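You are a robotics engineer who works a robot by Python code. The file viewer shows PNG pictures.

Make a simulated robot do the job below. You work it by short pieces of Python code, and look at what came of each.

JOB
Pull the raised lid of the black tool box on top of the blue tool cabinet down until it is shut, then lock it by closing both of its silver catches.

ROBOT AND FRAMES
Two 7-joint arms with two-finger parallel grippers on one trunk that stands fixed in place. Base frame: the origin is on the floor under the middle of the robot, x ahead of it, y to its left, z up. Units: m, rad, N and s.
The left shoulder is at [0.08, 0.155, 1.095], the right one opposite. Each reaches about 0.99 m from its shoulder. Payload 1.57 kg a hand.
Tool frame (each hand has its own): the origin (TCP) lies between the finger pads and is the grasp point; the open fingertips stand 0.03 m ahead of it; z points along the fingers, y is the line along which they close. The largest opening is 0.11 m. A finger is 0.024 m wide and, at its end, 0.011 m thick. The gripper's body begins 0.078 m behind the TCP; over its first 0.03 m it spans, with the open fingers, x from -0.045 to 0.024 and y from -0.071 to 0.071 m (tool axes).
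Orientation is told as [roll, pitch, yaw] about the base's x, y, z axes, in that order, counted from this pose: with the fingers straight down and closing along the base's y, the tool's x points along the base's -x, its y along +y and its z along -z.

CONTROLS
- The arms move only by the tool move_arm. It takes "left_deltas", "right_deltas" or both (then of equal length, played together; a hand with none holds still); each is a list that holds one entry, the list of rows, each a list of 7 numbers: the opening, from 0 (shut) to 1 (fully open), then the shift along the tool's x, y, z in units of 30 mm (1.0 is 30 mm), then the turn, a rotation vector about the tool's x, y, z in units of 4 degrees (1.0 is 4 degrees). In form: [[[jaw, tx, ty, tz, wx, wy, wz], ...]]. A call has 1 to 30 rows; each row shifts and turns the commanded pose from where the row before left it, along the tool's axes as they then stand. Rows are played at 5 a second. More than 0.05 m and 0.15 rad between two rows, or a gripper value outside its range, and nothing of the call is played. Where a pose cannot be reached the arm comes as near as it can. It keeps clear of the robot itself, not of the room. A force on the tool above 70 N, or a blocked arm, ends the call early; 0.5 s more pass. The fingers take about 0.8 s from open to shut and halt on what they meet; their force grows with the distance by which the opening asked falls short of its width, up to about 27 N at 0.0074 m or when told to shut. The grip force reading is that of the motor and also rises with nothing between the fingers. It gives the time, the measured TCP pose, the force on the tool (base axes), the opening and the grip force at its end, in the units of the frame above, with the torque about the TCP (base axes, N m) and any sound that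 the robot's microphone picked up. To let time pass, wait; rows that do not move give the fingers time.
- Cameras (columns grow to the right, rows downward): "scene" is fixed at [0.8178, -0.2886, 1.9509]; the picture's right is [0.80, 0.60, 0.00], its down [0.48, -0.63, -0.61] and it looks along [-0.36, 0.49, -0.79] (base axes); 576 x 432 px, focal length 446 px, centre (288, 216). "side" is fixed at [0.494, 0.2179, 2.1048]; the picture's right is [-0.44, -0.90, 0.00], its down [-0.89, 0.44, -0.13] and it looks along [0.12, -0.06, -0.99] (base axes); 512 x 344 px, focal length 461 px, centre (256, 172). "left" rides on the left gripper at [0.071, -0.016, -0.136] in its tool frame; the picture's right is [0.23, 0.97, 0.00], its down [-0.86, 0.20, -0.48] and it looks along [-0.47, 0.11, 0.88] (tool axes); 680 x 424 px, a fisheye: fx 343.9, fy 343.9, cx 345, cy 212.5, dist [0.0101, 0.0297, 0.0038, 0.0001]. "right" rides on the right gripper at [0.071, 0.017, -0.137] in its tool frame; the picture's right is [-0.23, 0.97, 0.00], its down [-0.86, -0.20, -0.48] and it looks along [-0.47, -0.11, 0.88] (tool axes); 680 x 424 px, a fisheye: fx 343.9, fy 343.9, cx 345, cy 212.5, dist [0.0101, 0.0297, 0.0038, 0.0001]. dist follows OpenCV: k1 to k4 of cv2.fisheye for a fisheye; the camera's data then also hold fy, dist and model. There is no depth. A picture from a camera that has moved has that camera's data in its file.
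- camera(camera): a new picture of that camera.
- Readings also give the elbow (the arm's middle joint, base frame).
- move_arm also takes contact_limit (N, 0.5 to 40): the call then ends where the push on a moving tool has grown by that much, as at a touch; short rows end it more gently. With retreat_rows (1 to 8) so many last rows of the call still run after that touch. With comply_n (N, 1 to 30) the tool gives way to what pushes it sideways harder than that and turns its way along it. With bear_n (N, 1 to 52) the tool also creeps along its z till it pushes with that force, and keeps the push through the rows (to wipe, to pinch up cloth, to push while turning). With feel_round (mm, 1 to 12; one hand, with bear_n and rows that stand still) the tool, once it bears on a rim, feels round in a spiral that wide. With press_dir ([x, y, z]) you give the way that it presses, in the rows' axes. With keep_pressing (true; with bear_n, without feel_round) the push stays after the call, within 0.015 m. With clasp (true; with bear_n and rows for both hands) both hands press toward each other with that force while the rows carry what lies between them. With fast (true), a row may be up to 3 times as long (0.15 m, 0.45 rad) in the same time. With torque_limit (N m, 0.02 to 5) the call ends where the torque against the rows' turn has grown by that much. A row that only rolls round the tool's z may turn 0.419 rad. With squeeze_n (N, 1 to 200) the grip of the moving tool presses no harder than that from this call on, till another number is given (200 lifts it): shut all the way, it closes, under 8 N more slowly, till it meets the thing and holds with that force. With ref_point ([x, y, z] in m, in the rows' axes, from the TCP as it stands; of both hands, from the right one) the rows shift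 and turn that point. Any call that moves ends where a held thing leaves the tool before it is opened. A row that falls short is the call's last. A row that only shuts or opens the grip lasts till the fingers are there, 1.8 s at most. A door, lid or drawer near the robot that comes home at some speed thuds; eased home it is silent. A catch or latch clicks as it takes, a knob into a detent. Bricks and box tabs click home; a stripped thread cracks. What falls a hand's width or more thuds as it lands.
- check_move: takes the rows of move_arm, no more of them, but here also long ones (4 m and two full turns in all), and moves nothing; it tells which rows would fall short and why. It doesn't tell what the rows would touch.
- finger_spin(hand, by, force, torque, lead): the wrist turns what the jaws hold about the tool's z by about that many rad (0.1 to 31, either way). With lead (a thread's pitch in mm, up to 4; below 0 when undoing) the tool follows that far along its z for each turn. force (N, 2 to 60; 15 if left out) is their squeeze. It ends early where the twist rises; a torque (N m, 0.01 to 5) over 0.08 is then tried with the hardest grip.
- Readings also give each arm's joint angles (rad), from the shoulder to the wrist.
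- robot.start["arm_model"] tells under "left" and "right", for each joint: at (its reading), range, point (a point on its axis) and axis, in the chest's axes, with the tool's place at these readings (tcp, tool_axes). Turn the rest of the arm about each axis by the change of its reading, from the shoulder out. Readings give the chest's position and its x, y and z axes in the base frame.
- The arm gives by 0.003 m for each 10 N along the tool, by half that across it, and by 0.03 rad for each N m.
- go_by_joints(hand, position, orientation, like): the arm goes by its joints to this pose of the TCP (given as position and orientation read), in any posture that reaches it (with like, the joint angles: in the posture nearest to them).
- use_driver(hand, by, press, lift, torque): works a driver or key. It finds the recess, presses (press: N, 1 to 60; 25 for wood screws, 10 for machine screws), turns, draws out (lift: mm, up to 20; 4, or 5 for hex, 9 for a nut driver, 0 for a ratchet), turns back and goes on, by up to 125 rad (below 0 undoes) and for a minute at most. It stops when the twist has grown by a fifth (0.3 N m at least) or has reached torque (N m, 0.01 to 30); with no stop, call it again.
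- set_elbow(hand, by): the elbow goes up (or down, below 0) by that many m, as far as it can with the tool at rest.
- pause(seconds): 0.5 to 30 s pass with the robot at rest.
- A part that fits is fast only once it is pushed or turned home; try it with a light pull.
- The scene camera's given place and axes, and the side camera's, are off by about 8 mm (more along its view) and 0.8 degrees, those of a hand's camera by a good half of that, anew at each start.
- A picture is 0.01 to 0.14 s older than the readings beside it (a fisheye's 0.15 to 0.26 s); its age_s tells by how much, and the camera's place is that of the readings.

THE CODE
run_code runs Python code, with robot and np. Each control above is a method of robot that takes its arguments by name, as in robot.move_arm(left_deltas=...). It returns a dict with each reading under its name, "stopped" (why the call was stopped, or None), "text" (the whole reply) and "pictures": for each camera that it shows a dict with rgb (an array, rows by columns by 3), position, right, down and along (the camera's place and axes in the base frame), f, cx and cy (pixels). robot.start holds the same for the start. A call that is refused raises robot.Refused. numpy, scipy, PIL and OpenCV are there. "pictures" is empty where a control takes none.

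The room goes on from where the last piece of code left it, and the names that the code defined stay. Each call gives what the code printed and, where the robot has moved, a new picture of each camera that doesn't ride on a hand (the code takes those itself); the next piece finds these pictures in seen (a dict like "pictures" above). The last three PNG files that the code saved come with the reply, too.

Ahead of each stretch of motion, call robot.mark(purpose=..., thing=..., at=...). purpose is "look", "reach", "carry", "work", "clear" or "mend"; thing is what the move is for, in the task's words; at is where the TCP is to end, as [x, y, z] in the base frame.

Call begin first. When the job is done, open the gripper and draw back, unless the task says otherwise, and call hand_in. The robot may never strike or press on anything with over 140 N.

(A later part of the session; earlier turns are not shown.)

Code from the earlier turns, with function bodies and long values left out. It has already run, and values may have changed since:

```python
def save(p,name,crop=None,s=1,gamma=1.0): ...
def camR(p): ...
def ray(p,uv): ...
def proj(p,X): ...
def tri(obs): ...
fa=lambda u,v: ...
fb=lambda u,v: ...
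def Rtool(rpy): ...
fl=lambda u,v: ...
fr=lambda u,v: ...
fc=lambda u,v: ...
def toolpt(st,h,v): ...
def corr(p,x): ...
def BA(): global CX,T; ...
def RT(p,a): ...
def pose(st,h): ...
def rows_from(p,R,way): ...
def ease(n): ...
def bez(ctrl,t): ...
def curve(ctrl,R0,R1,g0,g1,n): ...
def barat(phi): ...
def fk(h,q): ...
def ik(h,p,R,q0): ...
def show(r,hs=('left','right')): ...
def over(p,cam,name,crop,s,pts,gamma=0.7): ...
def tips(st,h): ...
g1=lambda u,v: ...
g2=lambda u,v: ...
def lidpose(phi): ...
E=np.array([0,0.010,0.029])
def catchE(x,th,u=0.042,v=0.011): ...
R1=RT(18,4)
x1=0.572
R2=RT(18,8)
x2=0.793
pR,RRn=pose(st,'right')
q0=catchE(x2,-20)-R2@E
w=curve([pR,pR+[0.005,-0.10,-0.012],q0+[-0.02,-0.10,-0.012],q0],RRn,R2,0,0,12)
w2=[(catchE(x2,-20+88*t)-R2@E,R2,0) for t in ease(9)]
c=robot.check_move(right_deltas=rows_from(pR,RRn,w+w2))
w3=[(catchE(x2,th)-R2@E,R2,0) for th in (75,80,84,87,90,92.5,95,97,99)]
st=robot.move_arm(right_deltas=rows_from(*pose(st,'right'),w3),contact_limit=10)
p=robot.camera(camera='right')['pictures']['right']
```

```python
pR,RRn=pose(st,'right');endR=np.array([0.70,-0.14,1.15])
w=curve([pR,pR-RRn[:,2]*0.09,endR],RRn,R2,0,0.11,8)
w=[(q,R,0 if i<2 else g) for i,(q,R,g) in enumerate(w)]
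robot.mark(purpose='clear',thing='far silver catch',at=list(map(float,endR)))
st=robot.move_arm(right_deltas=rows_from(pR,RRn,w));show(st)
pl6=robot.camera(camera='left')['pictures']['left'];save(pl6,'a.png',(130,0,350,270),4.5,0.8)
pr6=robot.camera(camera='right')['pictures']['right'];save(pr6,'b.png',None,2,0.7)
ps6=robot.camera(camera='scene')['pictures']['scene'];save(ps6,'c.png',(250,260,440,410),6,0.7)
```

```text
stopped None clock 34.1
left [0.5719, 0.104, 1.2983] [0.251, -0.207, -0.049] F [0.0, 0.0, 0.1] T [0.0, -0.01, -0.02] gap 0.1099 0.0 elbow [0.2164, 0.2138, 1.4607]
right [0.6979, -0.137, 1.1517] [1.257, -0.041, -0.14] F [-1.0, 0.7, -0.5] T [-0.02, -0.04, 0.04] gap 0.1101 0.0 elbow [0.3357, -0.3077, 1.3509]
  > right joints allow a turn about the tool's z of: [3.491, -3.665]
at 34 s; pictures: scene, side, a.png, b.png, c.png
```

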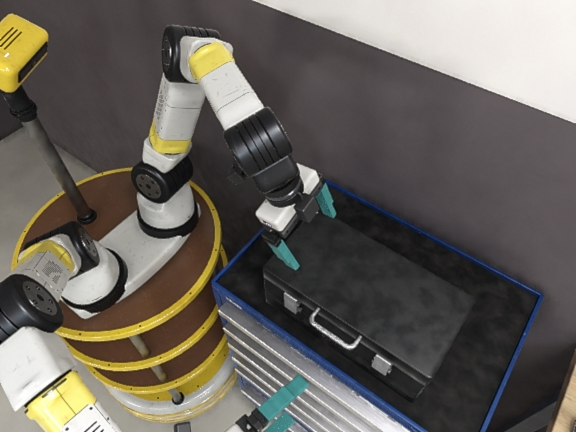

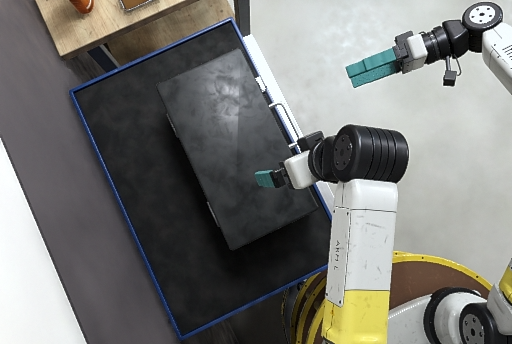

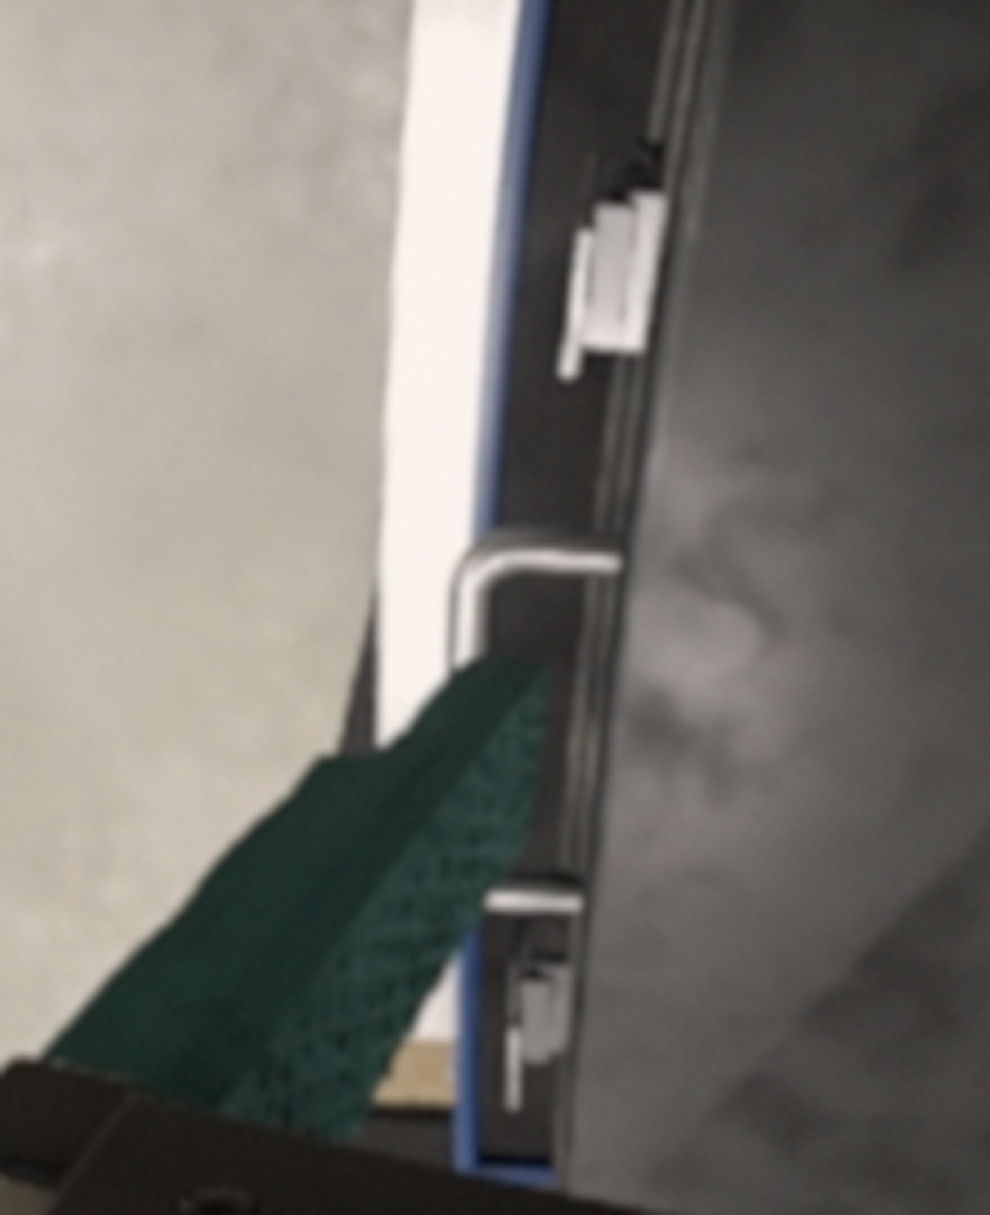

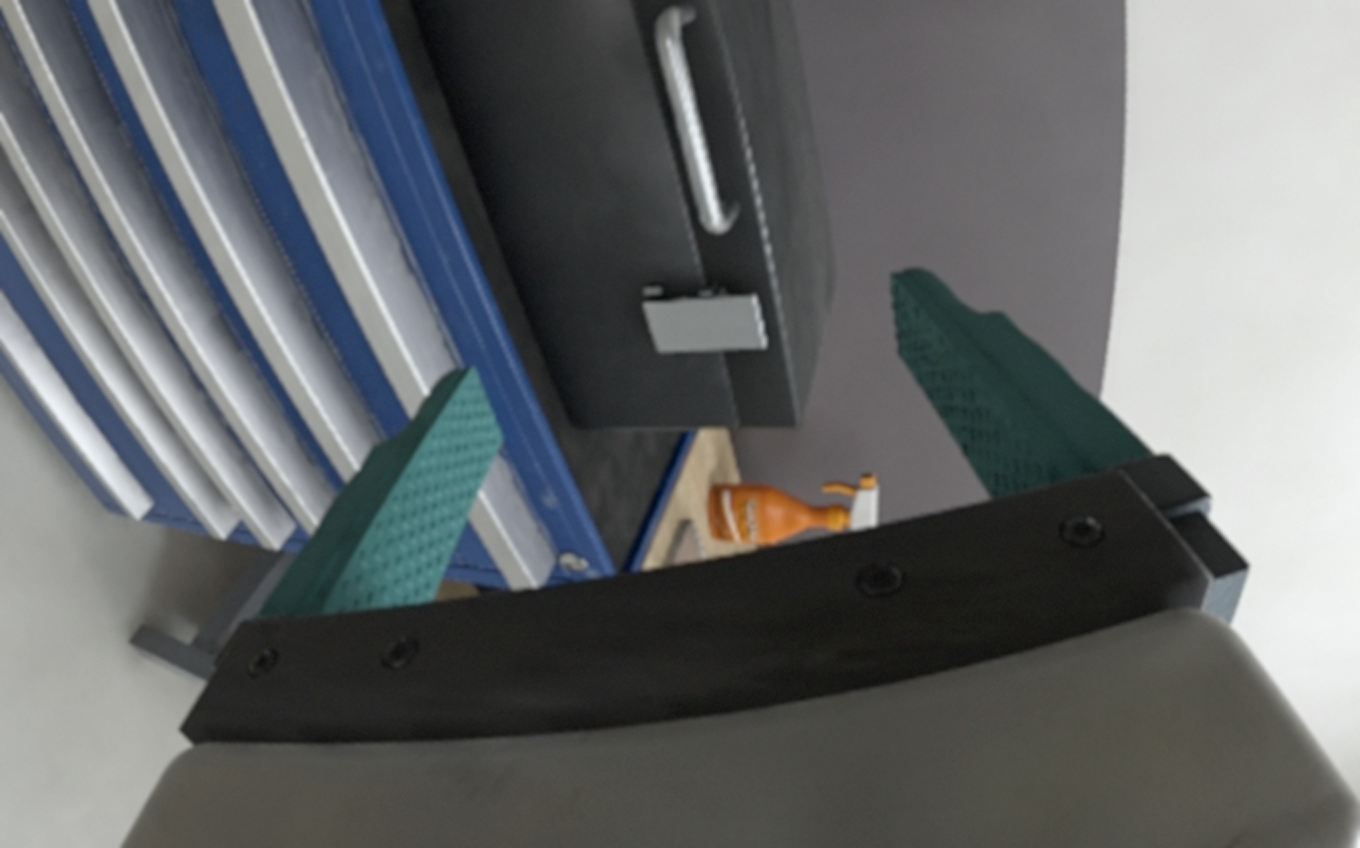

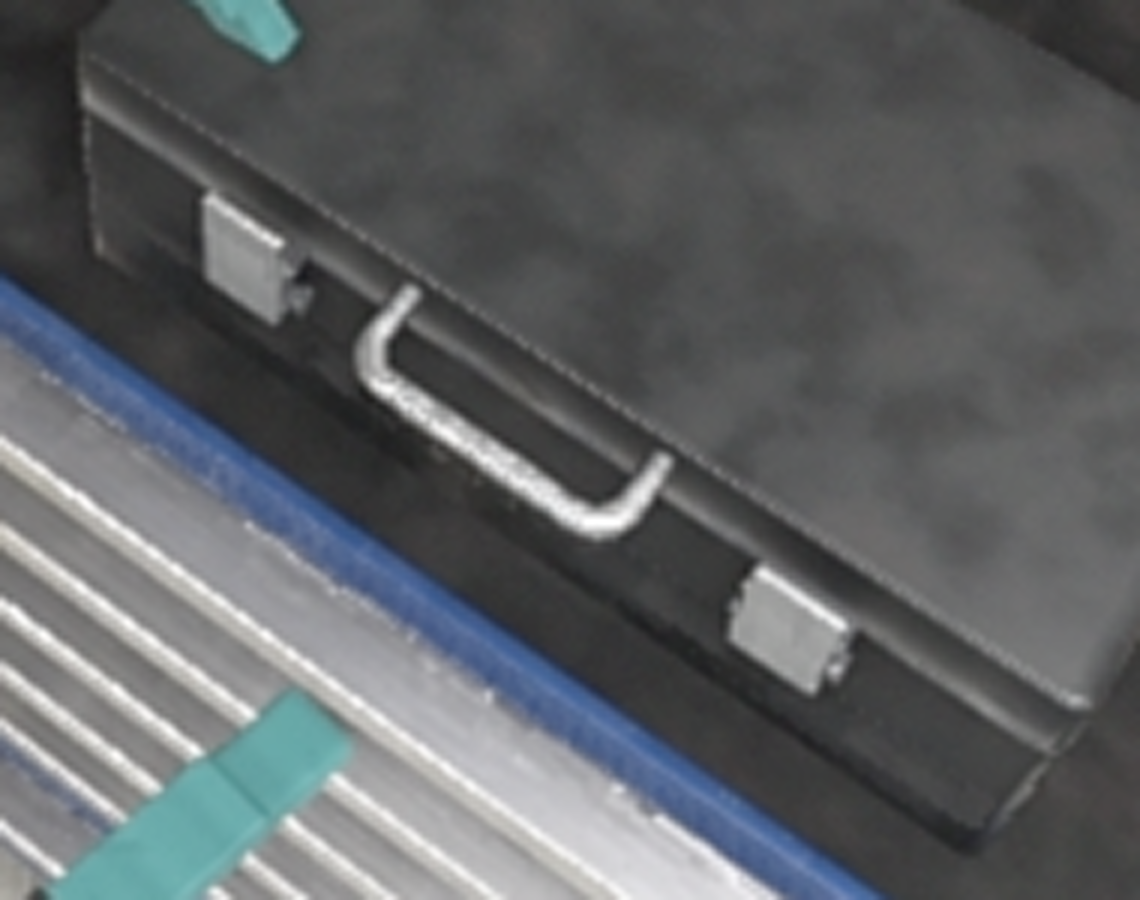

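Request:
hand_in()

```text
Handed in.
```

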